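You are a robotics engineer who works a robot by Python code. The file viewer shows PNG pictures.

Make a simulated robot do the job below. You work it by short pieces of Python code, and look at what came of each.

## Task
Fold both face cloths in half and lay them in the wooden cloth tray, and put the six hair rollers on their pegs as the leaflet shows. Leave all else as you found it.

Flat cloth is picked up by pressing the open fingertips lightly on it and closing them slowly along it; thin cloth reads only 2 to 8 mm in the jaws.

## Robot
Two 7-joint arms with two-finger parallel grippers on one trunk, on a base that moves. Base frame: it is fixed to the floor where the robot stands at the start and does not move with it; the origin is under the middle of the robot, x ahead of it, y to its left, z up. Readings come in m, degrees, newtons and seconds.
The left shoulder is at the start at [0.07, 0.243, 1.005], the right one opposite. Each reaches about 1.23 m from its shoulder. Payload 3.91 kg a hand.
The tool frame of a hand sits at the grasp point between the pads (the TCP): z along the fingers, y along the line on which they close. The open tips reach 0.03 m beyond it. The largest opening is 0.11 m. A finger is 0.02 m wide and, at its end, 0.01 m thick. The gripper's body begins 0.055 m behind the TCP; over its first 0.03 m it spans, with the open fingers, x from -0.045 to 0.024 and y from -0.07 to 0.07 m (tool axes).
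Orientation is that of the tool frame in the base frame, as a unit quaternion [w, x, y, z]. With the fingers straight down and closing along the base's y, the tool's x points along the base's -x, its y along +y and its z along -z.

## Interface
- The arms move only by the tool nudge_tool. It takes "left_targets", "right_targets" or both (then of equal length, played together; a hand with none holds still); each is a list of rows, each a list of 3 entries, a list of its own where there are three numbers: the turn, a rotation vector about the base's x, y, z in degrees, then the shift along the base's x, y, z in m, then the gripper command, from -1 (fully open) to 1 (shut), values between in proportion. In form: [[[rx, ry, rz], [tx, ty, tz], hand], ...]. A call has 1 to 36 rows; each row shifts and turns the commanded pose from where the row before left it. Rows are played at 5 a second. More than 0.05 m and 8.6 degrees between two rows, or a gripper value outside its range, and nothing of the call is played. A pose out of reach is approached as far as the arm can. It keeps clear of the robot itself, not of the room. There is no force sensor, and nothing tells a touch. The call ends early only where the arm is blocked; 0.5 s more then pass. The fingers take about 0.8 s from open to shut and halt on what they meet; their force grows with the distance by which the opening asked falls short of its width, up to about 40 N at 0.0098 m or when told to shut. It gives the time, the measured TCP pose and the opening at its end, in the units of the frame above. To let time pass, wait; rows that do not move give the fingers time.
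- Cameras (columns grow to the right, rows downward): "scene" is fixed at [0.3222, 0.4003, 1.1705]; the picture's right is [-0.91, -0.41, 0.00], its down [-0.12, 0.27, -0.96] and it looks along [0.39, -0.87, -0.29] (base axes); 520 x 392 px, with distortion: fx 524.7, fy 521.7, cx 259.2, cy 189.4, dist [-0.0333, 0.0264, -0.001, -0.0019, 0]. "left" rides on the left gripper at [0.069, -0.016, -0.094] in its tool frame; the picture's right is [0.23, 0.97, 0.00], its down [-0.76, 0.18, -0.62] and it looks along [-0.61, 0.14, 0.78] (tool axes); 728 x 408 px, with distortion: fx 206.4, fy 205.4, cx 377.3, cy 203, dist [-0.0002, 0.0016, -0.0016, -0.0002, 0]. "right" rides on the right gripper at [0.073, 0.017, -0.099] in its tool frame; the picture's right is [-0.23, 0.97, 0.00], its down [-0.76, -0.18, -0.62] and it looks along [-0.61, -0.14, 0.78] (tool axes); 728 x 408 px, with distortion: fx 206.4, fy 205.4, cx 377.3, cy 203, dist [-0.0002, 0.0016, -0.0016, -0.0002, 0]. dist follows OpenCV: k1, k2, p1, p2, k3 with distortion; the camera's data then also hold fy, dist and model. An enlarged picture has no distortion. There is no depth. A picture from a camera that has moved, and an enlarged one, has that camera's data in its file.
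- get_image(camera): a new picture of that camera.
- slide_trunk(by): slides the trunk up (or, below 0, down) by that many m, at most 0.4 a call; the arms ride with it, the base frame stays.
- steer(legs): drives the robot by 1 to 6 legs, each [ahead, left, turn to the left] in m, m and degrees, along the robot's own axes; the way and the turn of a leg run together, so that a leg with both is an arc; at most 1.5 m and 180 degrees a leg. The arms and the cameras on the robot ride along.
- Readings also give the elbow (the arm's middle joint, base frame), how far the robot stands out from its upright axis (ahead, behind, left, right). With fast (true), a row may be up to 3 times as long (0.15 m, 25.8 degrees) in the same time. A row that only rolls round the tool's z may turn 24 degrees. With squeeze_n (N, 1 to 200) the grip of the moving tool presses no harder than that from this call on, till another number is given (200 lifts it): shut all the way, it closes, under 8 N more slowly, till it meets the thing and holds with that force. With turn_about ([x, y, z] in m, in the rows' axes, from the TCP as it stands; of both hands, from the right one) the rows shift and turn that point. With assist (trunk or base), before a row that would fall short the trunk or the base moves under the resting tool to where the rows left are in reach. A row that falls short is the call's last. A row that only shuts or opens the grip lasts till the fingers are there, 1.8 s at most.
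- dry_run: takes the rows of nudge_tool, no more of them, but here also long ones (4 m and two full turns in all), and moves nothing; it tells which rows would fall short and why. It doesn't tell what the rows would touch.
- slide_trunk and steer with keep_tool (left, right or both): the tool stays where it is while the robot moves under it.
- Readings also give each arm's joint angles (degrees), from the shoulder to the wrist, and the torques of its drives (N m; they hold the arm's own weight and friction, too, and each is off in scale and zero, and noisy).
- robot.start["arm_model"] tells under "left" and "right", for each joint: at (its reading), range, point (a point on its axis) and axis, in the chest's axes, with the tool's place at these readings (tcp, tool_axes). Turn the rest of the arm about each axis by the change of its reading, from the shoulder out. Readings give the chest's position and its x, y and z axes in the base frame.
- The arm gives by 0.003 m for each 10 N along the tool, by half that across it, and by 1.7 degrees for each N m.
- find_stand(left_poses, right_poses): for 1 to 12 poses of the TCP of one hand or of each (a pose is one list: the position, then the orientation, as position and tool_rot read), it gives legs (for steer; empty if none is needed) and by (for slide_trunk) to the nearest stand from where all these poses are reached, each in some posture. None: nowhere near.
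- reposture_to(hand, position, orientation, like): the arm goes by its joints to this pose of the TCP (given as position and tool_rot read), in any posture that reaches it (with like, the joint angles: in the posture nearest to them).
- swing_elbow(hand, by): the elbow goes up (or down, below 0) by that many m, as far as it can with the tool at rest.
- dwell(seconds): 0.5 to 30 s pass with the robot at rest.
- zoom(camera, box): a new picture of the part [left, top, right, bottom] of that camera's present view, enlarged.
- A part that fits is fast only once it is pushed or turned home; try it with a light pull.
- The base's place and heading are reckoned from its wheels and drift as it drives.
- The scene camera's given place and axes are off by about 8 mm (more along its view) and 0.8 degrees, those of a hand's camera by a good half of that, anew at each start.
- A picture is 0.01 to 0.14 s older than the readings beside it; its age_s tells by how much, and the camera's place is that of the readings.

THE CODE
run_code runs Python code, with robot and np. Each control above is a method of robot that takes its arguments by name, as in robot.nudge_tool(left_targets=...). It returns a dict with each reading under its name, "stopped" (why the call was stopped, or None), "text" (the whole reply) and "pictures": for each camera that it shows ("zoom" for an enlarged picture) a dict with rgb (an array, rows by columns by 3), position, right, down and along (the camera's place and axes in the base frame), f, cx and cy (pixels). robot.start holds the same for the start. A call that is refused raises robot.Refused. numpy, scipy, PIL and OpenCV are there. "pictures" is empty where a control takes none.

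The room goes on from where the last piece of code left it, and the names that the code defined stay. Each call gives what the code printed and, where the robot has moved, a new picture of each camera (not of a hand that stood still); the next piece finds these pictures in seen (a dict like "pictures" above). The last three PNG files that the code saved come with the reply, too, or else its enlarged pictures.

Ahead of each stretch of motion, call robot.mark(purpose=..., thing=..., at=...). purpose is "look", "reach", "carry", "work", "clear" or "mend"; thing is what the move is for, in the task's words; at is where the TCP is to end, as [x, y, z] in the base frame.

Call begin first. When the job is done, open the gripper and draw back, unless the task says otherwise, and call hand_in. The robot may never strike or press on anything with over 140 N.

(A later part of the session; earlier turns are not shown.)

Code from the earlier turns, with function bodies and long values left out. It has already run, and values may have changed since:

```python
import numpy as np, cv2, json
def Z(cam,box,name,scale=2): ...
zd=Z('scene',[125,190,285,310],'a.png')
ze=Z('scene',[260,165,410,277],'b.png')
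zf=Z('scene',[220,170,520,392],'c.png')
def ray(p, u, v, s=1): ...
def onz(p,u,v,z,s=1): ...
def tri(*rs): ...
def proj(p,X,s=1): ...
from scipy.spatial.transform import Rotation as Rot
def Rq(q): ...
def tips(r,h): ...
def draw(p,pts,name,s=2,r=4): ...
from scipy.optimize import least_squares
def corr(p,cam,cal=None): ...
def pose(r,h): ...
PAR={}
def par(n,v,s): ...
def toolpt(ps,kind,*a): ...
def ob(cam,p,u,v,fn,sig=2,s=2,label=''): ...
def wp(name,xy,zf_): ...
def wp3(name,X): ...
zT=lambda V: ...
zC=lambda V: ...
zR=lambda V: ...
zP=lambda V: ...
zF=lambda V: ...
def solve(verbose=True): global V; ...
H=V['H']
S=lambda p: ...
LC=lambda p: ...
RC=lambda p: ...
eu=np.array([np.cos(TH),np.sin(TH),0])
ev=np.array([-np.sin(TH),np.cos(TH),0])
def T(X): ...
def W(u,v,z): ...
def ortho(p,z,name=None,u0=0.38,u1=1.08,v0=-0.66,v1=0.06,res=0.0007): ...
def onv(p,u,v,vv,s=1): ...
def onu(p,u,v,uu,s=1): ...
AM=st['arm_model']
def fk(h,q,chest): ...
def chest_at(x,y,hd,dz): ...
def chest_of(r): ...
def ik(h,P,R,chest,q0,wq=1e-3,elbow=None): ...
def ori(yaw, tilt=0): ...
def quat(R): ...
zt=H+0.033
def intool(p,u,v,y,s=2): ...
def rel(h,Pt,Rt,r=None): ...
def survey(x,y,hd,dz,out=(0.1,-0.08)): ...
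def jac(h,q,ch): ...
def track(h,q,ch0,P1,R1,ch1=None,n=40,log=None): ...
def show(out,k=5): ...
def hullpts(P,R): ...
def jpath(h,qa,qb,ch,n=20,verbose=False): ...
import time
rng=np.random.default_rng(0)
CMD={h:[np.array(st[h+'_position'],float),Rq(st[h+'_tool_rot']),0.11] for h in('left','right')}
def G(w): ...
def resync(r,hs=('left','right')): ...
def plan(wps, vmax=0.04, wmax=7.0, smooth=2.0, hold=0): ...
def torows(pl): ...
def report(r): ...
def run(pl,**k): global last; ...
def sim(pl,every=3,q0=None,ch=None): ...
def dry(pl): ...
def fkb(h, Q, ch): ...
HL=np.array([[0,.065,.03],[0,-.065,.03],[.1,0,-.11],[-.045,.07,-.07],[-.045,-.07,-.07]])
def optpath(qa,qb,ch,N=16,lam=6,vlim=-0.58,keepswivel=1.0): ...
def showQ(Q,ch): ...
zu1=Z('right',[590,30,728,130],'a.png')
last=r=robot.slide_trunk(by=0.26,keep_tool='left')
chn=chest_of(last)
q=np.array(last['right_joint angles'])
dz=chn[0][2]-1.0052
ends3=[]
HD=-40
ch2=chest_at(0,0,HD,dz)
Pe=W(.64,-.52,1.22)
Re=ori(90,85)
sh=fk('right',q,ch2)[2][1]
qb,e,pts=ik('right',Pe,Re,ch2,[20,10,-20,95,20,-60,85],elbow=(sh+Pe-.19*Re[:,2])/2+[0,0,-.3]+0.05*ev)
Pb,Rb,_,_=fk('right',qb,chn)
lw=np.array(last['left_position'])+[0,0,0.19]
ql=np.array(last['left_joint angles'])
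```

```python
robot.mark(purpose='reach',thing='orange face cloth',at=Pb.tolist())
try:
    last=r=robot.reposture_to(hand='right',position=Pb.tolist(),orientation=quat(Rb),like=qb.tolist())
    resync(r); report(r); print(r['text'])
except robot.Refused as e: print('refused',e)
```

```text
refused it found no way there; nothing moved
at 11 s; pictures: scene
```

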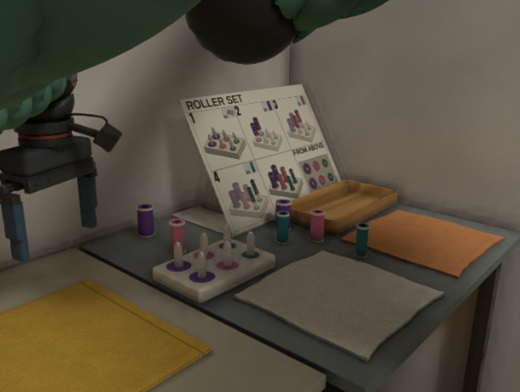

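```python
cl=[]
for it in range(120):
    Pe=np.array([rng.uniform(.62,.8),rng.uniform(-.42,-.24),rng.uniform(1.1,1.4)])
    tl=rng.uniform(55,105); az=rng.uniform(-25,22)
    Re=Rot.from_euler('z',az+17.5,degrees=True).as_matrix()@ori(90,tl)
    sh=fk('right',q,chn)[2][1]
    qb,e,pts=ik('right',Pe,Re,chn,[20,0,10,110,30,-60,65],elbow=(sh+Pe-.19*Re[:,2])/2+[0,rng.uniform(0,.08),-.3])
    if e>1e-3 or qb[5]>-25 or qb[1]<-14 or qb[3]>135: continue
    cl.append(([float(x) for x in jpath('right',q,qb,chn,n=10)],Pe,Re,qb,tl,az))
cl.sort(key=lambda c:c[0][0])
for i,c in enumerate(cl[:25]): print(i,c[0],c[1].round(2),c[3].round(0),round(c[4]),round(c[5]),'post-turn',T(Rot.from_euler('z',HD,degrees=True).apply(c[1])).round(2))
```

```text
0 [0.09, 0.0, -0.447] [ 0.65 -0.32  1.2 ] [ -2. -13.  20. 135.  38. -43.  51.] 97 4 post-turn [ 0.48 -0.54  1.2 ]
1 [0.094, 0.0, -0.44] [ 0.7  -0.25  1.14] [ -3.  -2.   7. 126.  40. -32.  56.] 97 12 post-turn [ 0.56 -0.5   1.14]
2 [0.095, 0.0, -0.449] [ 0.79 -0.38  1.16] [  9.  -6.  17. 116.  21. -28.  65.] 97 -7 post-turn [ 0.59 -0.65  1.16]
3 [0.096, 0.0, -0.457] [ 0.71 -0.4   1.14] [  3.  -9.  20. 125.  10. -38.  73.] 89 -14 post-turn [ 0.5  -0.64  1.14]
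4 [0.096, 0.0, -0.476] [ 0.65 -0.38  1.16] [  3. -10.  32. 128.  62. -62.  38.] 94 19 post-turn [ 0.46 -0.6   1.16]
5 [0.098, 0.0, -0.469] [ 0.69 -0.37  1.16] [  5.  -8.  28. 127.  48. -61.  47.] 87 14 post-turn [ 0.49 -0.6   1.16]
6 [0.103, 0.0, -0.461] [ 0.75 -0.42  1.13] [  6.  -3.  19. 121.  10. -43.  77.] 83 -11 post-turn [ 0.53 -0.67  1.13]
7 [0.107, 0.0, -0.458] [ 0.67 -0.39  1.18] [  1.  -9.  21. 132.  20. -42.  67.] 92 -8 post-turn [ 0.47 -0.61  1.18]
8 [0.11, 0.0, -0.455] [ 0.68 -0.36  1.21] [  2.  -9.  17. 133.  14. -41.  71.] 94 -8 post-turn [ 0.49 -0.59  1.21]
9 [0.113, 0.0, -0.461] [ 0.73 -0.34  1.19] [  9.  -3.  22. 125.  44. -60.  54.] 86 17 post-turn [ 0.55 -0.6   1.19]
10 [0.115, 0.0, -0.451] [ 0.78 -0.34  1.17] [  8.  -1.  13. 119.  26. -36.  67.] 94 2 post-turn [ 0.59 -0.61  1.17]
11 [0.118, 0.0, -0.464] [ 0.79 -0.41  1.14] [ 11.  -0.  26. 107.  77. -47.  24.] 103 20 post-turn [ 0.58 -0.68  1.14]
12 [0.12, 0.0, -0.453] [ 0.72 -0.32  1.13] [  3.  -2.  14. 126.  30. -54.  64.] 80 10 post-turn [ 0.54 -0.57  1.13]
13 [0.122, 0.0, -0.464] [ 0.64 -0.39  1.14] [ -3.  -4.  19. 134.  12. -53.  78.] 79 -9 post-turn [ 0.44 -0.61  1.14]
14 [0.124, 0.0, -0.444] [ 0.72 -0.29  1.24] [  5. -11.  10. 130.   6. -36.  74.] 99 -7 post-turn [ 0.55 -0.54  1.24]
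15 [0.13, 0.0, -0.453] [ 0.75 -0.34  1.29] [ 14.  -7.  17. 127.  28. -45.  62.] 100 3 post-turn [ 0.57 -0.6   1.29]
16 [0.133, 0.0, -0.474] [ 0.68 -0.38  1.1 ] [  6.  -1.  23. 127.  28. -82.  62.] 59 13 post-turn [ 0.48 -0.61  1.1 ]
17 [0.135, 0.0, -0.441] [ 0.7  -0.29  1.15] [  0. -14.   7. 128. -20. -38.  93.] 88 -19 post-turn [ 0.54 -0.54  1.15]
18 [0.141, 0.0, -0.465] [ 0.77 -0.37  1.15] [ 10.   3.  18. 119.  36. -62.  62.] 76 14 post-turn [ 0.57 -0.63  1.15]
19 [0.144, 0.0, -0.499] [ 0.67 -0.42  1.32] [ 11.   5.  28. 131.  60. -54.  57.] 103 17 post-turn [ 0.46 -0.64  1.32]
20 [0.145, 0.0, -0.45] [ 0.79 -0.33  1.27] [ 18.  -8.  18. 122.  30. -51.  59.] 94 7 post-turn [ 0.61 -0.6   1.27]
21 [0.147, 0.0, -0.47] [ 0.69 -0.32  1.25] [ 10.   1.  20. 133.  44. -71.  62.] 83 22 post-turn [ 0.51 -0.56  1.25]
22 [0.149, 0.0, -0.455] [ 0.73 -0.37  1.29] [ 13.  -9.  13. 130. -10. -43.  86.] 96 -19 post-turn [ 0.54 -0.62  1.29]
23 [0.149, 0.0, -0.45] [ 0.77 -0.31  1.17] [ 13.  -9.  19. 123.  28. -67.  57.] 76 13 post-turn [ 0.59 -0.58  1.17]
24 [0.151, 0.0, -0.482] [ 0.69 -0.41  1.18] [ 14.  -1.  26. 129.  27. -86.  64.] 63 9 post-turn [ 0.48 -0.64  1.18]
at 11 s; pictures: none, as the robot has not moved
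```

```python
def try_rep(Pe,tl,az,qg=[2,-5,12,128,35,-45,58]):
    global last
    Pe=np.array(Pe); Re=Rot.from_euler('z',az+17.5,degrees=True).as_matrix()@ori(90,tl)
    qb,e,pts=ik('right',Pe,Re,chn,qg,elbow=(sh+Pe-.19*Re[:,2])/2+[0,0.04,-.3])
    jp=jpath('right',q,qb,chn); print(qb.round(0),e,jp,'post-turn',T(Rot.from_euler('z',HD,degrees=True).apply(Pe)).round(2))
    assert jp[0]<0.17 and jp[2]>-0.5
    robot.mark(purpose='reach',thing='orange face cloth',at=Pe.tolist())
    try:
        last=r=robot.reposture_to(hand='right',position=Pe.tolist(),orientation=quat(Re),like=qb.tolist())
        resync(r); report(r); print(r['text']); return True
    except robot.Refused as e: print('refused',e); return False
try_rep([0.69,-0.28,1.15],90,10)
```

```text
[ -1.  -8.  14. 129.  35. -45.  56.] 3.322183662145742e-05 (np.float64(0.096), 0, np.float64(-0.444)) post-turn [ 0.53 -0.52  1.15]
t 17.6 stopped stopped (right hand): the arm was blocked; the commanded pose is now the measured one
  left at [0.7862 0.192  0.9288] err mm [0. 0. 0.] deg [0. 0. 0.] open 0.1099 q [ 57.  17. -74.  81.  58. -90.  60.] elbow [0.39 0.5  1.15]
  right at [ 0.7875 -0.0652  1.2968] err mm [0. 0. 0.] deg [0. 0. 0.] open 0.1099 q [ 24.  54. -35. 131. 141.  54.   7.] elbow [ 0.42 -0.57  1.13]
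clock: 17.6
left_position: [0.8075, -0.0533, 0.9288]
left_tool_rot: [-0.001, 0.001, 1.0, 0.001]
left_opening: 0.1099
left_joint angles: [57.1, 16.7, -74.1, 80.9, 57.9, -89.6, 59.8]
left_joint torques: [50.06, -2.46, 17.9, 9.43, -0.06, 0.04, 0.69]
left_elbow: [0.5206, 0.3635, 1.1487]
right_position: [0.7314, -0.299, 1.2968]
right_tool_rot: [0.5, 0.482, 0.357, 0.625]
right_opening: 0.1099
right_joint angles: [23.5, 54.1, -35.4, 130.8, 140.8, 54.4, 7.0]
right_joint torques: [24.7, 24.62, 14.8, 8.76, -0.8, 0.03, 0.08]
right_elbow: [0.2302, -0.6681, 1.1315]
trunk travel left (down, up): [-0.871, 0.069]
robot x, y, heading: [-0.0008, -0.0013, -0.1]
stands out: [0.864, 0.27, 0.453, 0.768]
chest position: [0.0129, -0.0054, 1.426]
chest axes: [[1.0, -0.0001, -0.0089], [0.0001, 1.0, 0.0026], [0.0089, -0.0026, 1.0]]
stopped (right hand): the arm was blocked; the commanded pose is now the measured one
at 18 s; pictures: scene, right
```

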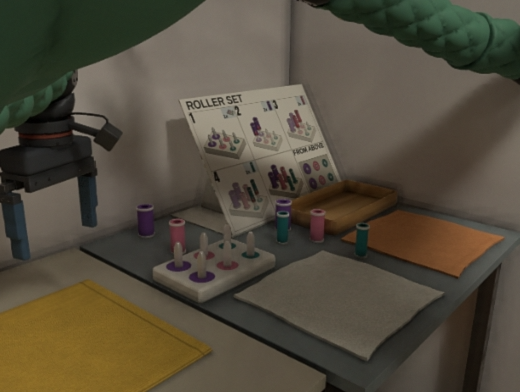

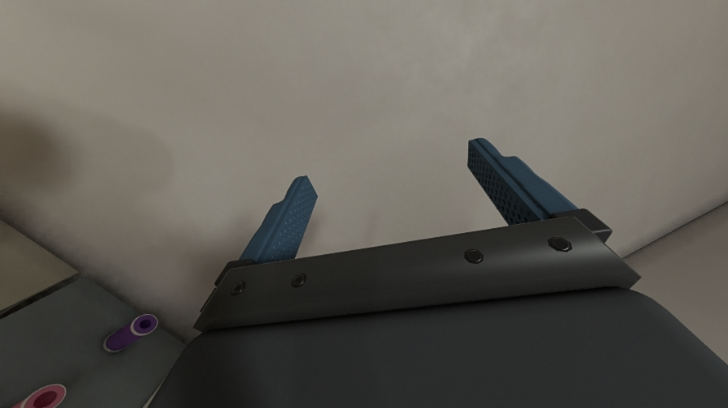

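```python
chn=chest_of(last); q=np.array(last['right_joint angles'])
P,R,pts,_=fk('right',q,chn); print(T(P),T(R[:,2]),T(R[:,0]),'elbow',T(pts[3]),'wrist',T(pts[5]))
def swing(h,q,ch,dz_,step=1.0):
    q=np.array(q,float);P,R,pts,_=fk(h,q,ch);z0=pts[3][2];out=[];rg=np.array(AM[h]['range'])
    for i in range(300):
        p,Rt,pts,J=jac(h,q,ch); n=np.linalg.svd(J)[2][-1]
        e2=fk(h,q+n*0.1,ch)[2][3]
        if (e2[2]-pts[3][2])*dz_<0: n=-n
        q=q+n*step; q,_o=track(h,q,ch,P,R,n=1); out.append((0,q.copy(),_o[-1][2],_o[-1][3]))
        if abs(_o[-1][2][2]-z0)>=abs(dz_) or (q<=rg[:,0]+.5).any() or (q>=rg[:,1]-.5).any(): break
    return q,out
q2,o=swing('right',q,chn,-0.22); show(o,8)
```

```text
[ 0.7791 -0.0688  1.305 ] [0.9229 0.2546 0.2888] [-0.3279  0.9129  0.243 ] elbow [ 0.4255 -0.5697  1.1317] wrist [ 0.6038 -0.1172  1.2502]
  0.00 [ 20.  51. -31. 131. 142.  52.   3.] elbow [ 0.41 -0.56  1.1 ] err 0.000
  0.00 [ 17.  48. -26. 131. 143.  49.  -1.] elbow [ 0.4  -0.54  1.08] err 0.000
  0.00 [ 15.  44. -23. 131. 144.  47.  -6.] elbow [ 0.38 -0.52  1.05] err 0.000
  0.00 [ 13.  40. -19. 131. 146.  44. -11.] elbow [ 0.37 -0.5   1.02] err 0.000
  0.00 [ 12.  36. -16. 131. 148.  42. -16.] elbow [ 0.36 -0.47  1.  ] err 0.000
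  0.00 [ 10.  33. -13. 131. 151.  40. -21.] elbow [ 0.34 -0.45  0.98] err 0.000
  0.00 [  9.  29. -11. 131. 154.  38. -27.] elbow [ 0.33 -0.42  0.96] err 0.000
  0.00 [  9.  26.  -8. 131. 157.  37. -33.] elbow [ 0.32 -0.4   0.95] err 0.000
  0.00 [  8.  22.  -6. 131. 160.  35. -39.] elbow [ 0.31 -0.37  0.93] err 0.000
at 18 s; pictures: none, as the robot has not moved
```

```python
LE=np.array(last['left_elbow']); LW=np.array(last['left_position'])+[0,0,.19]
def segd(X,A,B):
    t=np.clip((X-A)@(B-A)/((B-A)@(B-A)),0,1); return np.linalg.norm(X-A-t[...,None]*(B-A),axis=-1)
def optpath2(qa,qb,ch,N=14,lam=12):
    rg=np.array(AM['right']['range']); Pe,Re,pe,_=fk('right',qb,ch)
    def f(x):
        Q=np.vstack([qa,x.reshape(N,7)]); P,R,pts,ax=fkb('right',Q,ch)
        Qm=(Q[1:]+Q[:-1])/2; Pm,_,pm,am=fkb('right',Qm,ch)
        J=np.concatenate([np.cross(am,Pm[:,None]-pm),am],2).transpose(0,2,1)
        nv=np.stack([(-1)**k*np.linalg.det(np.delete(J,k,2)) for k in range(7)],1); man=np.linalg.norm(nv,axis=1); nv/=man[:,None]
        dQ=np.diff(Q,axis=0); hull=P[:,None]+HL@R.transpose(0,2,1)
        r=[dQ.ravel()*0.5,lam*(nv*dQ).sum(1),np.diff(P,axis=0).ravel()*150,np.diff(Q,2,axis=0).ravel()*0.5,
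           np.minimum(man-0.17,0)*600,
           np.minimum(pts[1:,3]@ev+0.49,0)*2000,np.minimum(np.linalg.norm(pts[1:,3,:2],axis=1)-0.40,0)*2000,
           np.minimum(segd(hull[1:],LE,LW)-0.15,0).ravel()*1500,np.minimum(segd(hull[1:],LW,LW-[0,0,.2])-0.15,0).ravel()*1500,
           np.minimum(P[1:,2]-1.0,0)*2000,np.maximum(P[1:]@eu-0.85,0)*1000,
           np.minimum(Q[1:]-rg[:,0]-12,0).ravel()*5,np.maximum(Q[1:]-rg[:,1]+12,0).ravel()*5,
           (P[-1]-Pe)*800,np.degrees(Rot.from_matrix(R[-1]@Re.T).as_rotvec())*3,(pts[-1,3]-pe[3])*200]
        return np.concatenate(r)
    mid=qa.copy(); mid[5]=-35
    x0=np.array([qa+(mid-qa)*s for s in np.linspace(0,1,7)[1:]]+[mid+(qb-mid)*s for s in np.linspace(0,1,N-5)[1:]]).ravel()
    o=least_squares(f,x0,max_nfev=50)
    return np.vstack([qa,o.x.reshape(N,7)]),o.cost
Pe=W(.60,-.5,1.1);Re=ori(90,50); sh2=fk('right',q,ch2)[2][1]
qb,e,pts=ik('right',Pe,Re,ch2,[20,20,-10,110,30,-90,85],elbow=(sh2+Pe-.19*Re[:,2])/2+[0,0,-.3]-0.1*ev); print(qb.round(0),T(pts[3]),fk('right',qb,chn)[0])
q2,o=swing('right',q,chn,-0.14)
t0=time.time(); Q,c=optpath2(q2,qb,chn); print(c,time.time()-t0); showQ(Q,chn)
```

```text
[ 12.  17.  -5. 121.  27. -80.  86.] [ 0.0529 -0.4463  0.9283] [ 0.7457 -0.237   1.0938]
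1534.4010102485577 9.388330459594727
[ 0.78 -0.07  1.31] [0.9 0.3 0.3] [ 11.  35. -14. 131. 150.  41. -19.] sim [ 11.  35. -14. 131. 150.  41. -19.] [ 0.35 -0.46  0.99] 0.000
[ 0.85 -0.03  1.27] [0.9 0.3 0.4] [ 13.  18.  -8. 119. 151.  24.  -1.] sim [ 13.  18.  -8. 119. 150.  24.  -0.] [ 0.34 -0.32  0.93] 0.000
[ 0.85 -0.02  1.27] [0.8 0.3 0.5] [ 11.  10.  -2. 114. 147.   4.   2.] sim [ 11.  10.  -2. 114. 146.   4.   3.] [ 0.31 -0.26  0.91] 0.000
[ 0.85 -0.03  1.26] [0.6 0.4 0.6] [ 12.  10.   1. 110. 141. -14.  -5.] sim [ 12.   9.   2. 110. 140. -14.  -4.] [ 0.31 -0.25  0.91] 0.000
[ 0.84 -0.03  1.25] [0.5 0.6 0.7] [ 12.  10.   4. 107. 136. -30. -17.] sim [ 12.   9.   4. 107. 135. -30. -16.] [ 0.31 -0.25  0.91] 0.000
[ 0.83 -0.02  1.23] [0.3 0.8 0.6] [ 12.  15.   3. 104. 130. -42. -29.] sim [ 12.  14.   4. 104. 128. -43. -28.] [ 0.33 -0.3   0.92] 0.000
[ 0.82 -0.02  1.21] [0.2 0.9 0.3] [ 15.  25.  -2. 104. 119. -50. -37.] sim [ 14.  24.  -1. 104. 118. -51. -37.] [ 0.36 -0.37  0.96] 0.000
[ 0.83 -0.01  1.18] [ 0.2  1.  -0. ] [ 18.  34.  -9. 105. 106. -52. -38.] sim [ 18.  33.  -8. 105. 105. -54. -38.] [ 0.4  -0.44  1.01] 0.000
[ 0.84 -0.01  1.16] [ 0.2  0.9 -0.3] [ 23.  41. -17. 106.  91. -53. -31.] sim [ 22.  40. -16. 106.  91. -54. -31.] [ 0.43 -0.48  1.05] 0.000
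[ 0.85 -0.01  1.15] [ 0.3  0.8 -0.5] [ 25.  43. -21. 107.  77. -54. -15.] sim [ 25.  42. -20. 107.  77. -55. -15.] [ 0.45 -0.49  1.07] 0.000
[ 0.85 -0.02  1.13] [ 0.4  0.7 -0.6] [ 25.  42. -22. 109.  64. -57.   4.] sim [ 25.  42. -21. 109.  64. -58.   4.] [ 0.44 -0.49  1.07] 0.000
[ 0.84 -0.02  1.12] [ 0.5  0.7 -0.6] [ 22.  40. -19. 112.  53. -61.  25.] sim [ 22.  39. -19. 112.  53. -61.  25.] [ 0.43 -0.47  1.05] 0.000
[ 0.83 -0.02  1.12] [ 0.6  0.6 -0.6] [ 18.  34. -15. 115.  43. -65.  46.] sim [ 18.  34. -15. 115.  43. -65.  46.] [ 0.4  -0.44  1.01] 0.000
[ 0.81 -0.01  1.1 ] [ 0.6  0.5 -0.6] [ 15.  27. -10. 118.  35. -72.  66.] sim [ 15.  27. -11. 118.  35. -72.  66.] [ 0.37 -0.39  0.97] 0.000
[ 0.78 -0.    1.09] [ 0.6  0.5 -0.6] [ 12.  18.  -6. 120.  28. -79.  86.] sim [ 12.  18.  -6. 120.  28. -79.  86.] [ 0.33 -0.32  0.93] 0.000
at 18 s; pictures: none, as the robot has not moved
```

```python
def optpath3(qa,qb,ch,Q0,lam=12,ew=40):
    N=len(Q0)-1
    rg=np.array(AM['right']['range']); Pe,Re,pe,_=fk('right',qb,ch)
    def f(x):
        Q=np.vstack([qa,x.reshape(N,7)]); P,R,pts,ax=fkb('right',Q,ch)
        Qm=(Q[1:]+Q[:-1])/2; Pm,_,pm,am=fkb('right',Qm,ch)
        J=np.concatenate([np.cross(am,Pm[:,None]-pm),am],2).transpose(0,2,1)
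        nv=np.stack([(-1)**k*np.linalg.det(np.delete(J,k,2)) for k in range(7)],1); man=np.linalg.norm(nv,axis=1); nv/=man[:,None]
        dQ=np.diff(Q,axis=0); hull=P[:,None]+HL@R.transpose(0,2,1)
        dR=np.degrees(Rot.from_matrix(R[1:]@R[:-1].transpose(0,2,1)).as_rotvec())
        r=[dQ.ravel()*0.4,dR.ravel()*0.4,lam*(nv*dQ).sum(1),np.diff(P,axis=0).ravel()*150,np.diff(Q,2,axis=0).ravel()*0.5,
           np.minimum(man-0.15,0)*500,
           np.minimum(pts[1:,3]@ev+0.46,0)*2000,np.minimum(np.linalg.norm(pts[1:,3,:2],axis=1)-0.40,0)*2000,
           np.minimum(segd(hull[1:],LE,LW)-0.15,0).ravel()*1500,np.minimum(segd(hull[1:],LW,LW-[0,0,.2])-0.15,0).ravel()*1500,
           np.minimum(P[1:,2]-1.05,0)*2000,np.maximum(P[1:]@eu-0.88,0)*1500,
           np.minimum(Q[1:]-rg[:,0]-17,0).ravel()*5,np.maximum(Q[1:]-rg[:,1]+17,0).ravel()*5,
           (P[-1]-Pe)*800,np.degrees(Rot.from_matrix(R[-1]@Re.T).as_rotvec())*1,(pts[-1,3]-pe[3])*ew]
        return np.concatenate(r)
    o=least_squares(f,Q0[1:].ravel(),max_nfev=70)
    return np.vstack([qa,o.x.reshape(N,7)]),o.cost
Q3,c=optpath3(q,qb,chn,Q,ew=150); print(c); showQ(Q3,chn)
```

```text
1417.0999881906143
[ 0.78 -0.07  1.31] [0.9 0.3 0.3] [ 24.  54. -35. 131. 141.  54.   7.] sim [ 23.  54. -35. 131. 141.  54.   7.] [ 0.43 -0.57  1.13] 0.000
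[ 0.85 -0.    1.28] [0.9 0.3 0.2] [ 26.  39. -32. 120. 145.  48.  25.] sim [ 26.  39. -32. 120. 145.  48.  25.] [ 0.45 -0.46  1.05] 0.000
[0.88 0.02 1.27] [0.9 0.3 0.3] [ 23.  32. -26. 115. 144.  34.  42.] sim [ 23.  33. -26. 115. 144.  35.  42.] [ 0.43 -0.41  1.01] 0.000
[0.88 0.02 1.25] [0.8 0.4 0.4] [ 18.  24. -16. 111. 137.  16.  54.] sim [ 18.  24. -17. 111. 136.  17.  55.] [ 0.39 -0.36  0.96] 0.000
[0.88 0.02 1.23] [0.7 0.4 0.5] [ 14.  12.  -6. 107. 129.  -4.  52.] sim [ 14.  12.  -6. 107. 126.  -4.  54.] [ 0.34 -0.27  0.92] 0.000
[0.87 0.01 1.22] [0.6 0.6 0.6] [ 13.   8.   0. 104. 124. -20.  39.] sim [ 13.   7.   1. 104. 121. -21.  41.] [ 0.32 -0.23  0.91] 0.000
[0.87 0.02 1.2 ] [0.5 0.7 0.5] [ 14.  12.   0. 102. 119. -32.  26.] sim [ 14.  10.   2. 102. 116. -33.  27.] [ 0.33 -0.25  0.92] 0.000
[0.86 0.02 1.18] [0.4 0.9 0.3] [ 15.  20.  -4. 102. 110. -37.  19.] sim [ 15.  18.  -3. 102. 108. -39.  20.] [ 0.35 -0.32  0.94] 0.000
[0.86 0.03 1.16] [0.4 0.9 0. ] [ 18.  29. -12. 103.  97. -38.  21.] sim [ 17.  27. -10. 103.  95. -40.  21.] [ 0.39 -0.39  0.97] 0.000
[0.87 0.03 1.14] [ 0.4  0.9 -0.2] [ 20.  34. -17. 104.  81. -38.  32.] sim [ 20.  32. -15. 104.  80. -40.  31.] [ 0.41 -0.42  1.  ] 0.000
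[0.86 0.03 1.13] [ 0.5  0.8 -0.3] [ 20.  34. -18. 107.  65. -40.  46.] sim [ 19.  33. -17. 107.  64. -42.  45.] [ 0.41 -0.43  1.01] 0.000
[0.85 0.02 1.12] [ 0.6  0.7 -0.3] [ 17.  32. -15. 111.  50. -44.  58.] sim [ 16.  31. -14. 111.  50. -45.  57.] [ 0.38 -0.42  0.99] 0.000
[0.83 0.01 1.11] [ 0.6  0.7 -0.4] [ 14.  28. -12. 115.  39. -51.  70.] sim [ 13.  27. -11. 115.  39. -52.  69.] [ 0.36 -0.39  0.96] 0.000
[0.81 0.01 1.1 ] [ 0.7  0.6 -0.5] [ 12.  24. -10. 118.  31. -61.  80.] sim [ 12.  23.  -9. 118.  31. -61.  79.] [ 0.34 -0.37  0.94] 0.000
[ 0.78 -0.    1.09] [ 0.6  0.5 -0.6] [ 11.  21.  -9. 121.  27. -72.  90.] sim [ 11.  20.  -8. 121.  26. -72.  89.] [ 0.32 -0.35  0.93] 0.000
at 18 s; pictures: none, as the robot has not moved
```

```python
Pq,Rq_,_,_=fkb('right',Q3,chn)
offP=CMD['right'][0]-Pq[0]; offR=CMD['right'][1]@Rq_[0].T; print(offP,np.degrees(Rot.from_matrix(offR).as_rotvec()))
WP=[(Pq[i]+offP,offR@Rq_[i],0.11) for i in range(len(Q3))]
pl=plan({'right':WP[1:]},wmax=7.8,smooth=1.5); print(len(pl['right']))
d=robot.dry_run(**torows(pl)); print(d['text'])
if d['text'].startswith('every row'):
    pl=plan({'right':WP[1:6]},wmax=7.5,smooth=1.5)
    robot.mark(purpose='mend',thing='right elbow, off the wall',at=WP[5][0].tolist())
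    r=run(pl); print(Q3[5].round(0))
```

```text
[ 0.0091  0.0009 -0.0082] [ 0.1234  0.4792 -0.0258]
31
every row is in reach
t 21.7 stopped None
  left at [0.7859 0.192  0.929 ] err mm [-0.2  0.   0.2] deg [0. 0. 0.] open 0.1099 q [ 57.  17. -74.  81.  58. -90.  60.] elbow [0.39 0.5  1.15]
  right at [0.8834 0.0158 1.2114] err mm [ 0.6 -2.1  2.4] deg [ 0.1 -0.1  0.1] open 0.1099 q [ 14.   7.   2. 104. 122. -21.  40.] elbow [ 0.32 -0.22  0.91]
[ 13.   8.   0. 104. 124. -20.  39.]
at 22 s; pictures: scene, right
```

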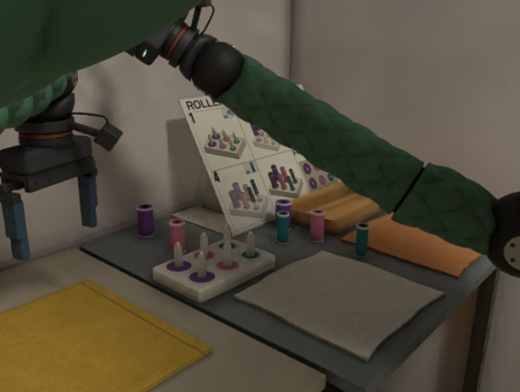

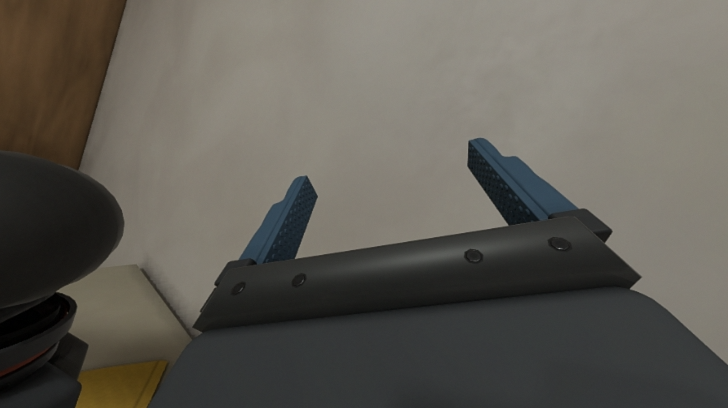

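```python
pl=plan({'right':WP[6:]},wmax=7.5,smooth=1.5)
robot.mark(purpose='reach',thing='orange face cloth',at=WP[-1][0].tolist())
r=run(pl); print(Q3[-1].round(0), r['stands out'])
```

```text
t 26.2 stopped None
  left at [0.786  0.1917 0.9289] err mm [-0.1 -0.3  0.1] deg [0. 0. 0.] open 0.1099 q [ 57.  17. -74.  81.  58. -90.  60.] elbow [0.39 0.5  1.15]
  right at [0.7932 0.0014 1.0865] err mm [ 1.2 -1.8  1.1] deg [ 0.3  0.1 -0.1] open 0.1099 q [ 11.  21.  -8. 121.  27. -72.  90.] elbow [ 0.32 -0.35  0.94]
[ 11.  21.  -9. 121.  27. -72.  90.] [0.863, 0.27, 0.452, 0.516]
at 26 s; pictures: scene, right
```

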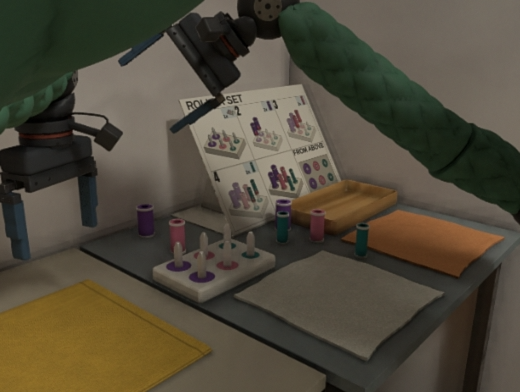

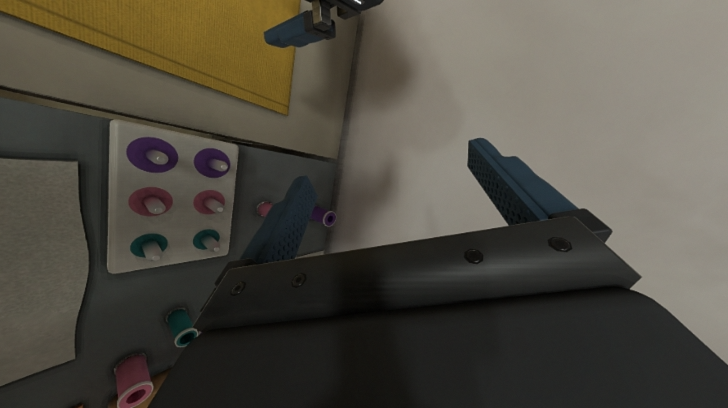

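```python
r2=last
zv=Z('right',[95,110,255,280],'a.png')
zw=Z('right',[70,290,230,408],'b.png')
zx=Z('scene',[105,0,275,140],'c.png')
for sep in (0.19,0.175,0.165,0.155,0.145):
    pl=plan({'left':[(W(.75,0.19,.88),ori(90+38),0.05),(W(.75,0.19,.88),ori(90+38),0.05)],
             'right':[(W(.75,0.19,.88)-0.24*ori(128)[:,0],ori(128),0.05),(W(.75,0.19,.88)-sep*ori(128)[:,0],ori(128),0.05)]})
    print(sep,end=' ');dry(pl)
```

```text
0.19 dry: every row is in reach
0.175 dry: every row is in reach
0.165 dry: every row is in reach
0.155 dry: every row is in reach
0.145 dry: every row is in reach
at 26 s; pictures: scene, a.png, b.png, c.png
```

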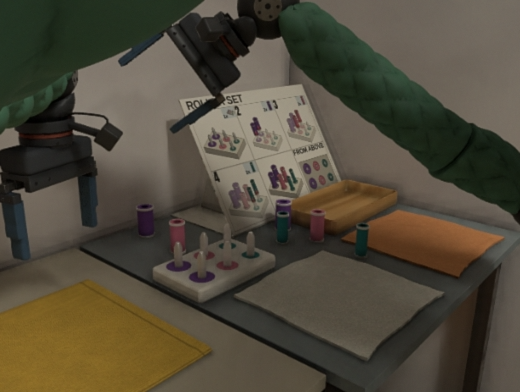

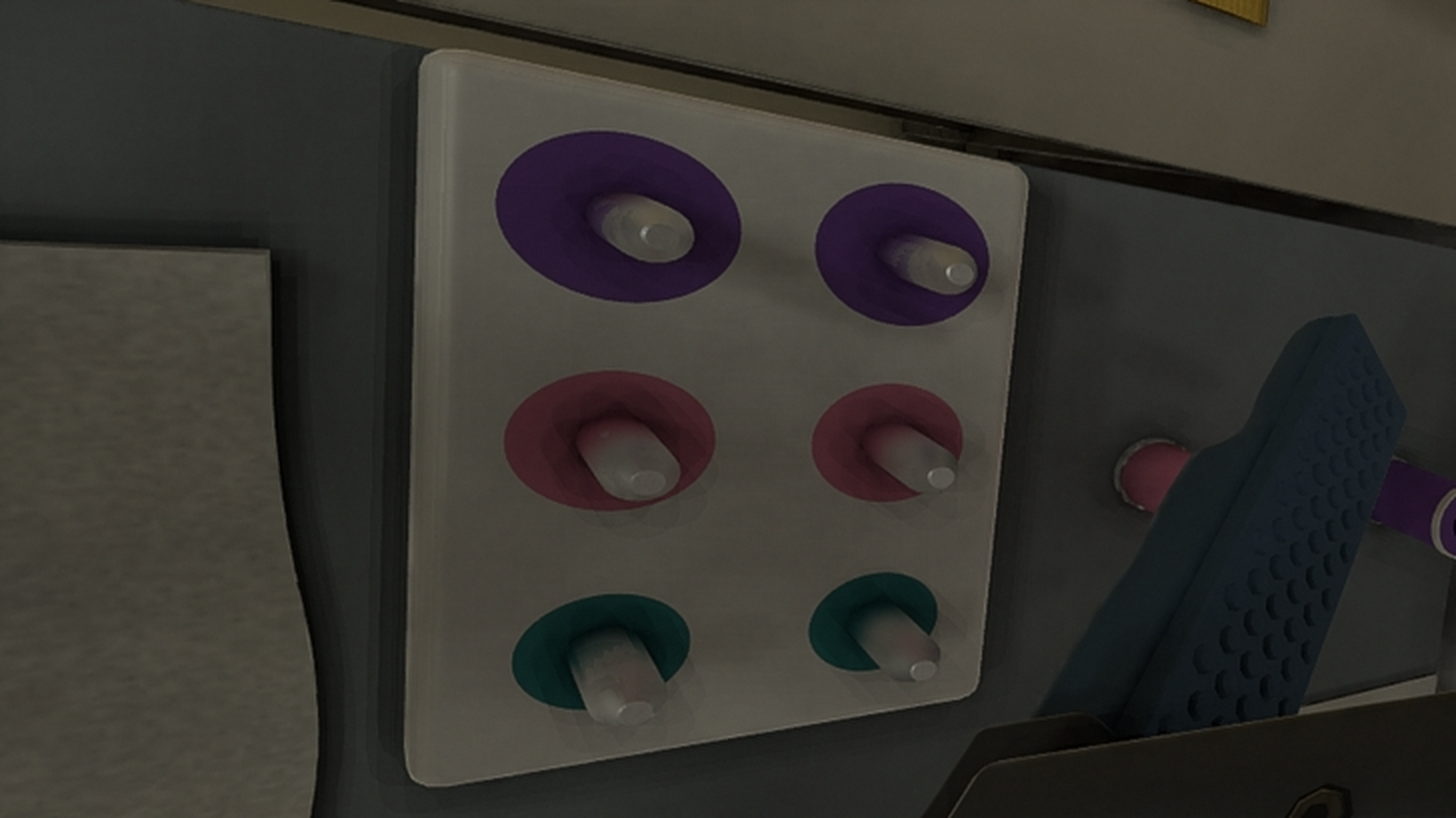

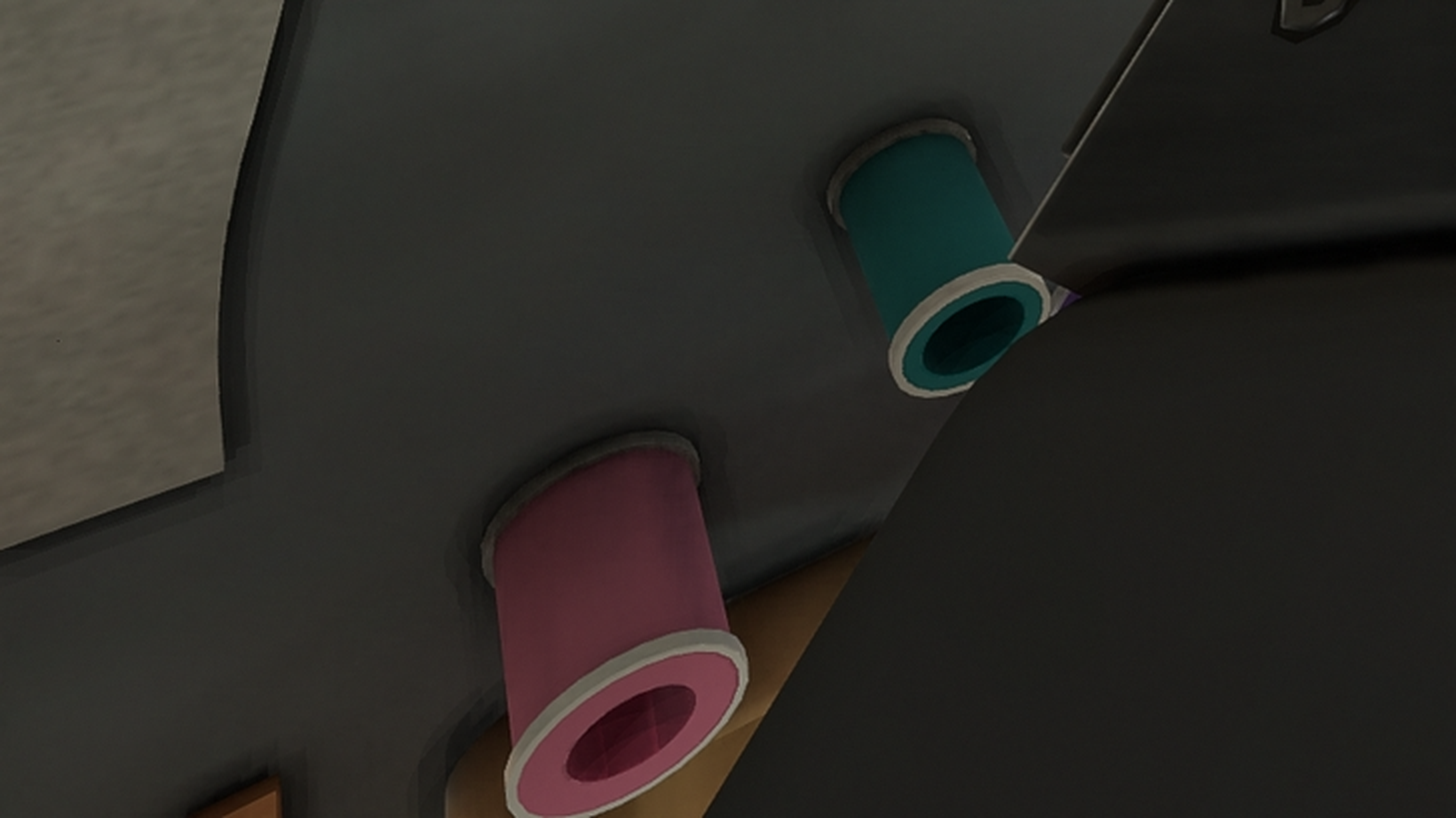

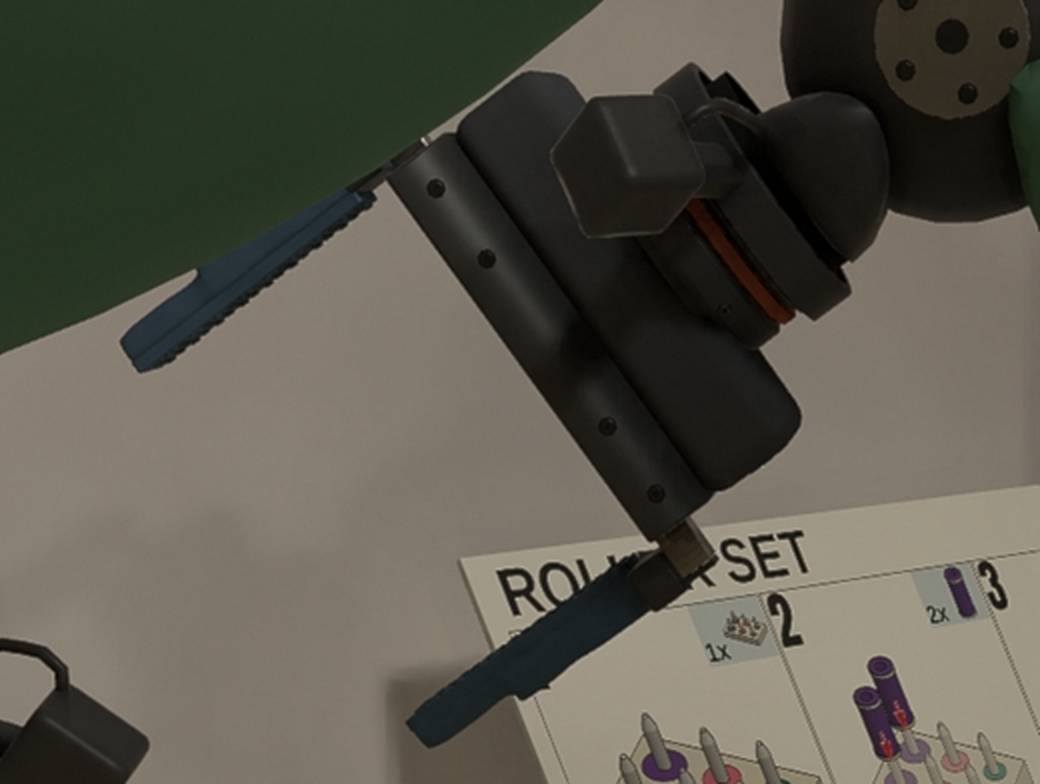

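```python
tipsS=dict(A1=(344,340),A2=(498,404),B1=(512,277),B2=(664,336),C1=(665,220),C2=(815,273))
tipsR=dict(A1=(958,272),A2=(657,236),B1=(940,477),B2=(649,483),C1=(923,671),C2=(634,713))
for n in tipsS:
    X=onz(S(zd),*tipsS[n],H+V['hpeg'],2); f=wp('g'+n,X[:2],zP)
    if n!='A1': ob('scene',zd,*tipsS[n],f,label='g'+n)
    ob('right',zv,*tipsR[n],f,3,label='g'+n)
for n,uvs,(p,uv) in (('wFL',(48,437),(zv,(269,250))),('wFR',(352,283),(zw,(223,470)))):
    X=onz(S(zf),*uvs,H+.004,2); f=wp(n,X[:2],zC); ob('scene',zf,*uvs,f,label=n); ob('right',p,*uv,f,4,label=n)
for n,uvs,uv in (('te1',(159,337),(972,335)),('pk2',(400,324),(631,733)),('pu2',(162,255),None)):
    X=onz(S(ze),*uvs,H+V['hr'],2); f=wp(n,X[:2],zR); ob('scene',ze,*uvs,f,label=n)
    if uv: ob('right',zw,*uv,f,5,label=n)
ob('right',zu1,400,647,wp('pu1',0,zR),4,label='pu1'); ob('right',zu1,1218,261,wp('pk1',0,zR),6,label='pk1')
R2=pose(r2,'right')
for k,uv in {(1,1):(435,188),(2,1):(486,258),(2,-1):(607,426),(1,-1):(656,493)}.items(): ob('scene',zx,*uv,toolpt(R2,'s',*k),3,label='scrS2')
PAR['hc'][1]=0.0043;PAR['hc'][2]=0.0005
solve(); H=V['H']
OBJ={n:T([V[n+'x'],V[n+'y'],H]) for n in ['pu1','pu2','pk1','pk2','te1','te2','gA1','gA2','gB1','gB2','gC1','gC2','wNL','wNR','wFL','wFR','oNR','oFR']}
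for n,x in OBJ.items(): print(n,x)
```

```text
cost 27.020585326433775
scene [  0.5   2.5 -22.8] [-0.44  0.47 -0.43] sd [1.4 1.4 1. ] [0.09 0.09 0.06]
left [ -5.6  -4.5 -19.7] [-0.29 -0.07  0.36] sd [0.3 0.5 0.5] [0.16 0.11 0.08]
right [-4.3  0.4  0.3] [-0.4  -0.12  0.19] sd [0.2 0.4 0.5] [0.11 0.07 0.06]
ta 0.0096(0.2), tb 0.0009(0.3), tc 0.0286(0.5), sx 0.0232(0.4), sy1 0.0461(0.3), sy2 0.0253(0.2), sz -0.0656(0.5), bx 0.0227(0.6), by 0.0552(0.5), bz -0.0570(0.6), bx2 0.0227(0.6), bz2 -0.0758(0.5), H 0.7613(0.9), hr 0.0623(0.5), hc 0.0048(0.5), hpeg 0.0713(0.7), pu1x 0.9175(0.9), pu1y -0.3943(0.8), pk1x 0.8143(0.7), pk1y -0.3502(0.7), gA1x 0.7493(0.5), gA1y -0.2502(0.6), oNRx 0.2462(0.8), oNRy -0.6813(0.8), oFRx 0.4753(1.2), oFRy -0.7592(1.2), wNRx 0.3373(0.9), wNRy -0.3861(0.9), wNLx 0.4129(0.8), wNLy -0.1597(1.1), tNLx 0.4033(1.7), tNLy -0.1121(2.0), tFLx 0.9999(2.0), tFLy -0.2923(1.8), te2x 0.4961(0.7), te2y -0.4786(1.4), gA2x 0.6952(0.6), gA2y -0.2328(0.7), gB1x 0.7319(0.7), gB1y -0.3046(0.9), gB2x 0.6781(0.6), gB2y -0.2873(0.8), gC1x 0.7143(0.7), gC1y -0.3590(1.0), gC2x 0.6604(0.6), gC2y -0.3411(0.9), wFLx 0.6408(0.7), wFLy -0.2355(0.9), wFRx 0.5655(0.7), wFRy -0.4621(1.1), te1x 0.6527(0.7), te1y -0.4757(1.3), pk2x 0.5941(0.7), pk2y -0.5149(1.3), pu2x 0.6776(1.1), pu2y -0.5423(2.1)
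big: [('scene', 'tNL', [4.3, -10.7])]
pu1 [ 0.9936 -0.1002  0.7613]
pu2 [ 0.8093 -0.3134  0.7613]
pk1 [ 0.8819 -0.0891  0.7613]
pk2 [ 0.7214 -0.3124  0.7613]
te1 [ 0.7656 -0.2574  0.7613]
te2 [ 0.617  -0.3073  0.7613]
gA1 [ 0.7899 -0.0133  0.7613]
gA2 [ 0.733  -0.0129  0.7613]
gB1 [ 0.7896 -0.0704  0.7613]
gB2 [ 0.7331 -0.0701  0.7613]
gC1 [ 0.7892 -0.1276  0.7613]
gC2 [ 0.7324 -0.1268  0.7613]
wNL [ 0.4418 -0.0281  0.7613]
wNR [ 0.4378 -0.2668  0.7613]
wFL [ 0.6819 -0.0319  0.7613]
wFR [ 0.6783 -0.2706  0.7613]
oNR [ 0.4397 -0.5757  0.7613]
oFR [ 0.6816 -0.5812  0.7613]
at 26 s; pictures: none, as the robot has not moved
```

```python
robot.mark(purpose='reach',thing='orange face cloth',at=Rot.from_euler('z',HD,degrees=True).apply(last['right_position']).tolist())
last=r=robot.steer(legs=[[0,0,HD]]); resync(r); report(r); print(r['robot x, y, heading'],r['stands out'],r['chest position'],r['chest axes'])
r3=r
```

```text
t 28.3 stopped None
  left at [ 0.721  -0.3661  0.9286] err mm [0. 0. 0.] deg [0. 0. 0.] open 0.1099 q [ 57.  17. -74.  81.  58. -90.  60.] elbow [0.62 0.13 1.15]
  right at [ 0.6039 -0.5138  1.0862] err mm [0. 0. 0.] deg [0. 0. 0.] open 0.1099 q [ 11.  21.  -8. 121.  27. -72.  90.] elbow [ 0.02 -0.48  0.94]
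[-0.0001, -0.0034, -40.7] [0.863, 0.27, 0.452, 0.516] [0.0073, -0.0109, 1.4269] [[0.7594, -0.6506, -0.0087], [0.6506, 0.7594, 0.0022], [0.0051, -0.0073, 1.0]]
at 28 s; pictures: scene, right, left
```

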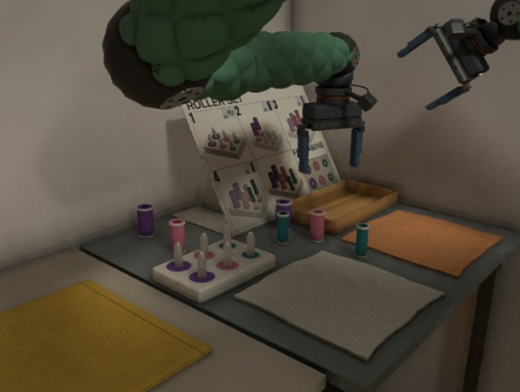

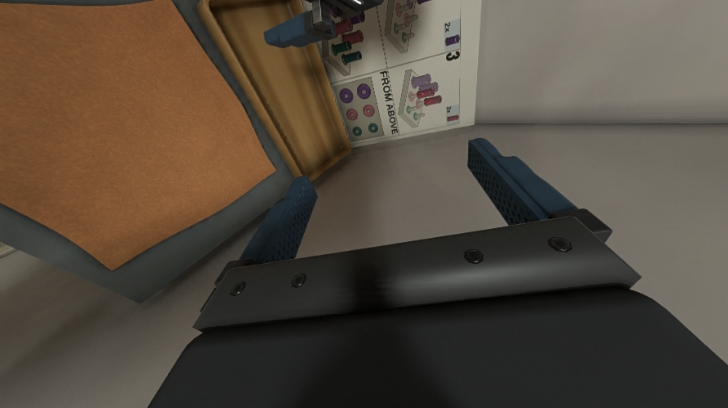

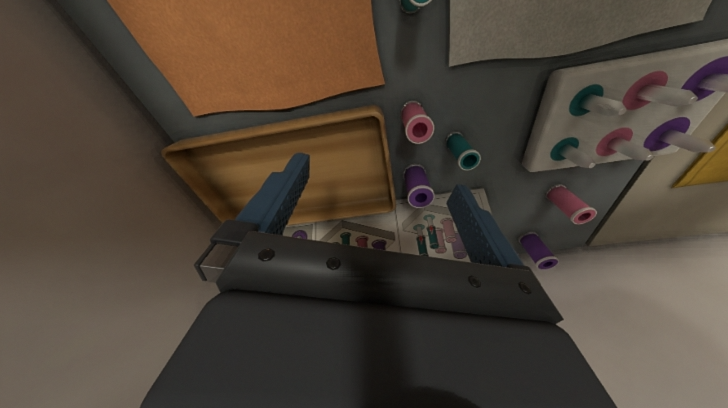

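```python
y1=Z('left',[345,50,545,215],'a.png')
y2=Z('left',[520,55,728,275],'b.png')
y3=Z('scene',[290,85,390,180],'c.png')
```

```text
at 28 s; pictures: a.png, b.png, c.png
```

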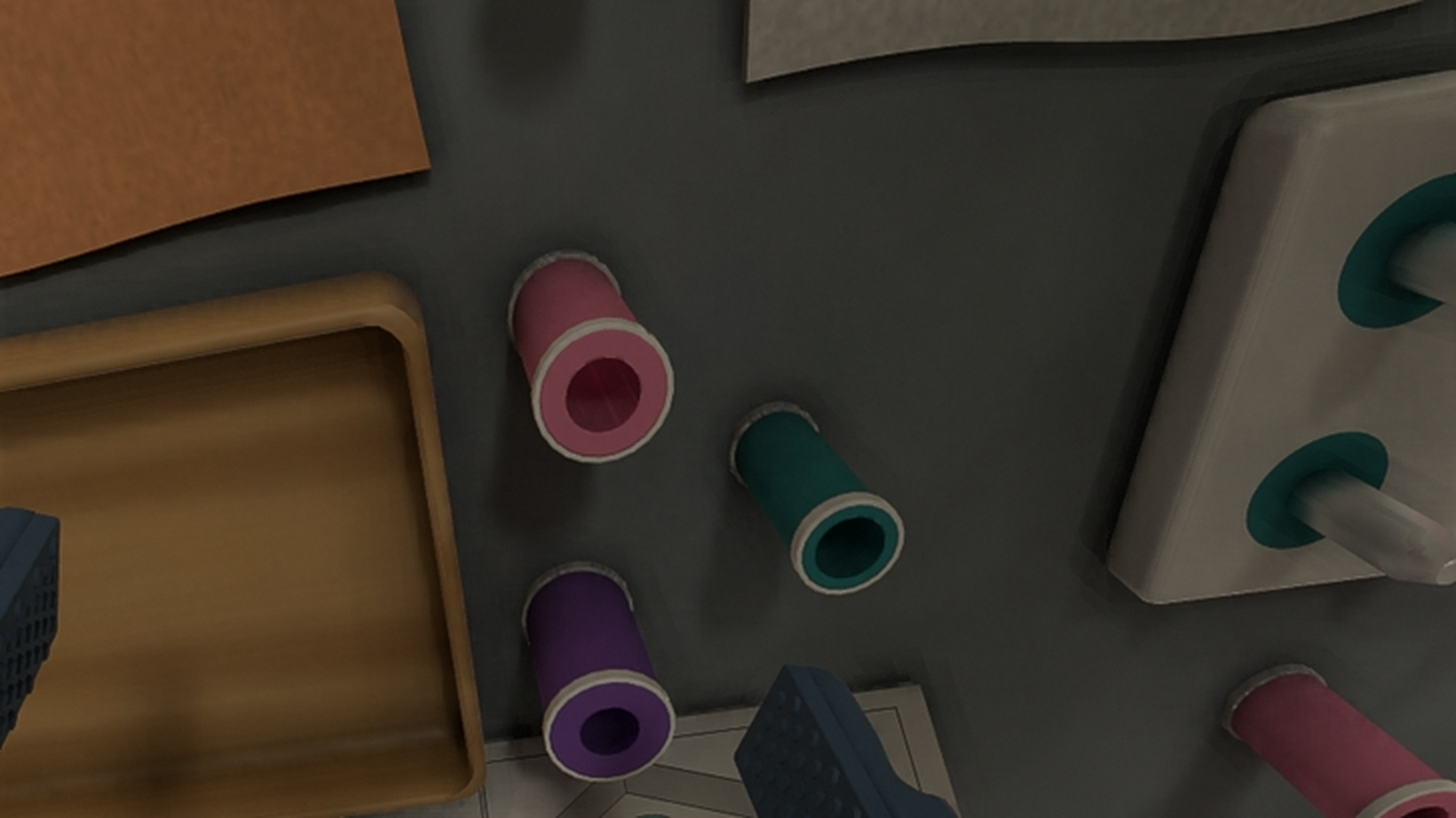

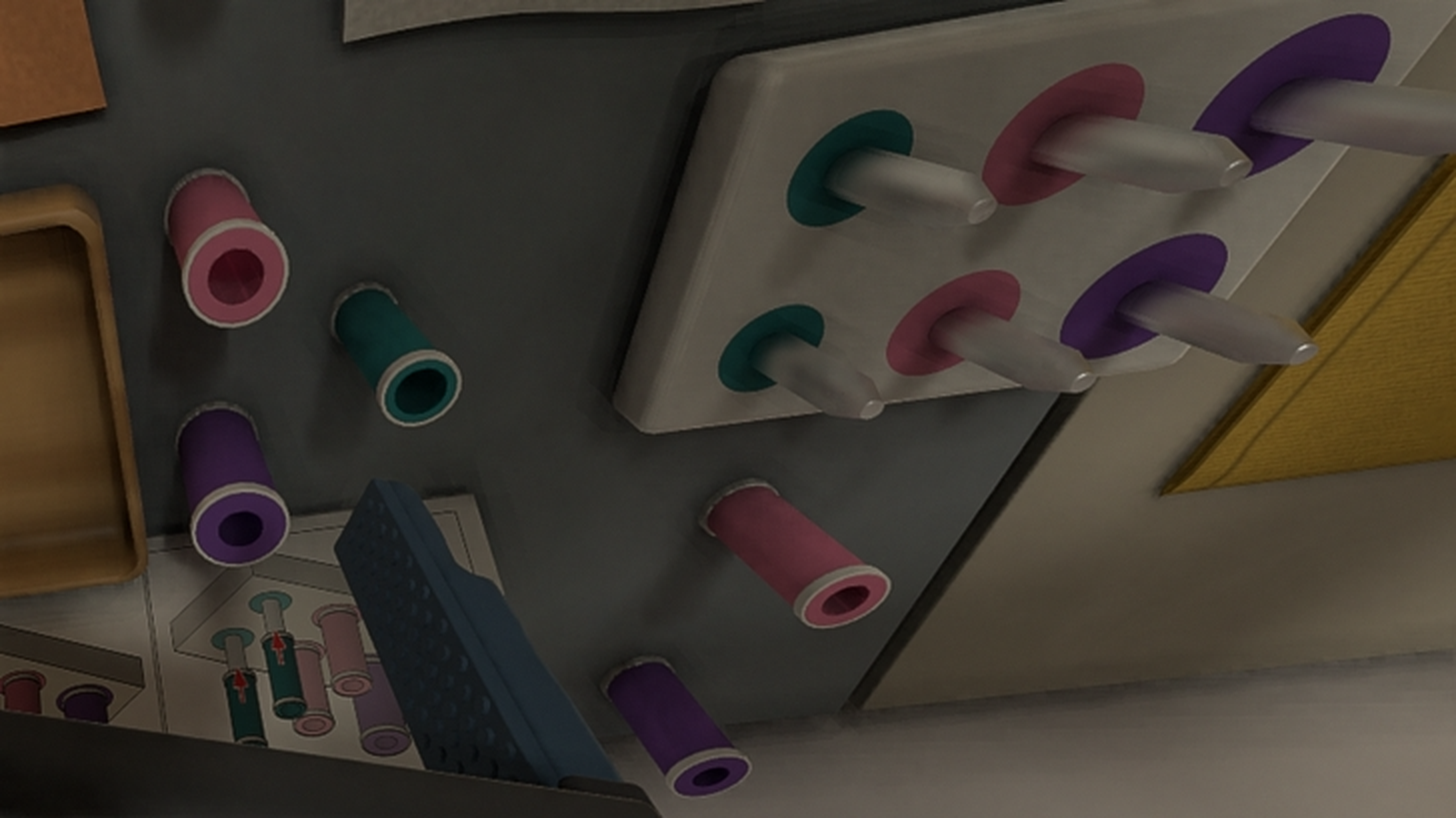

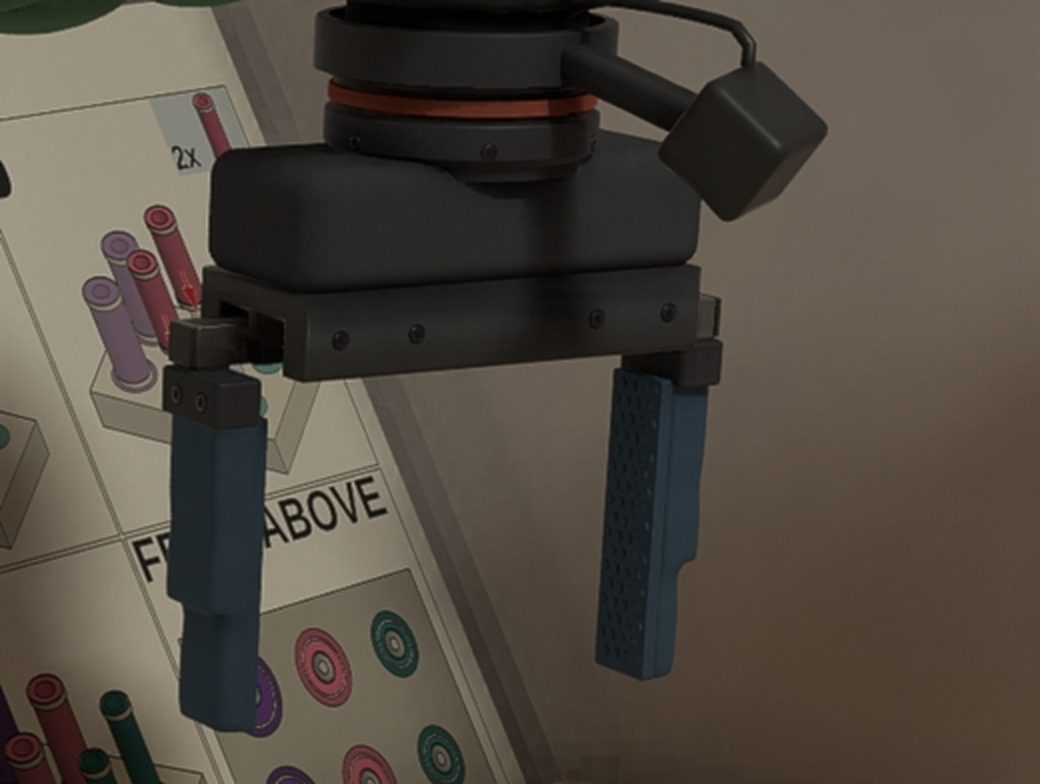

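```python
y4=Z('left',[150,70,410,230],'a.png')
y5=Z('right',[90,130,370,310],'b.png')
y6=Z('scene',[390,10,520,115],'c.png')
```

```text
at 28 s; pictures: a.png, b.png, c.png
```

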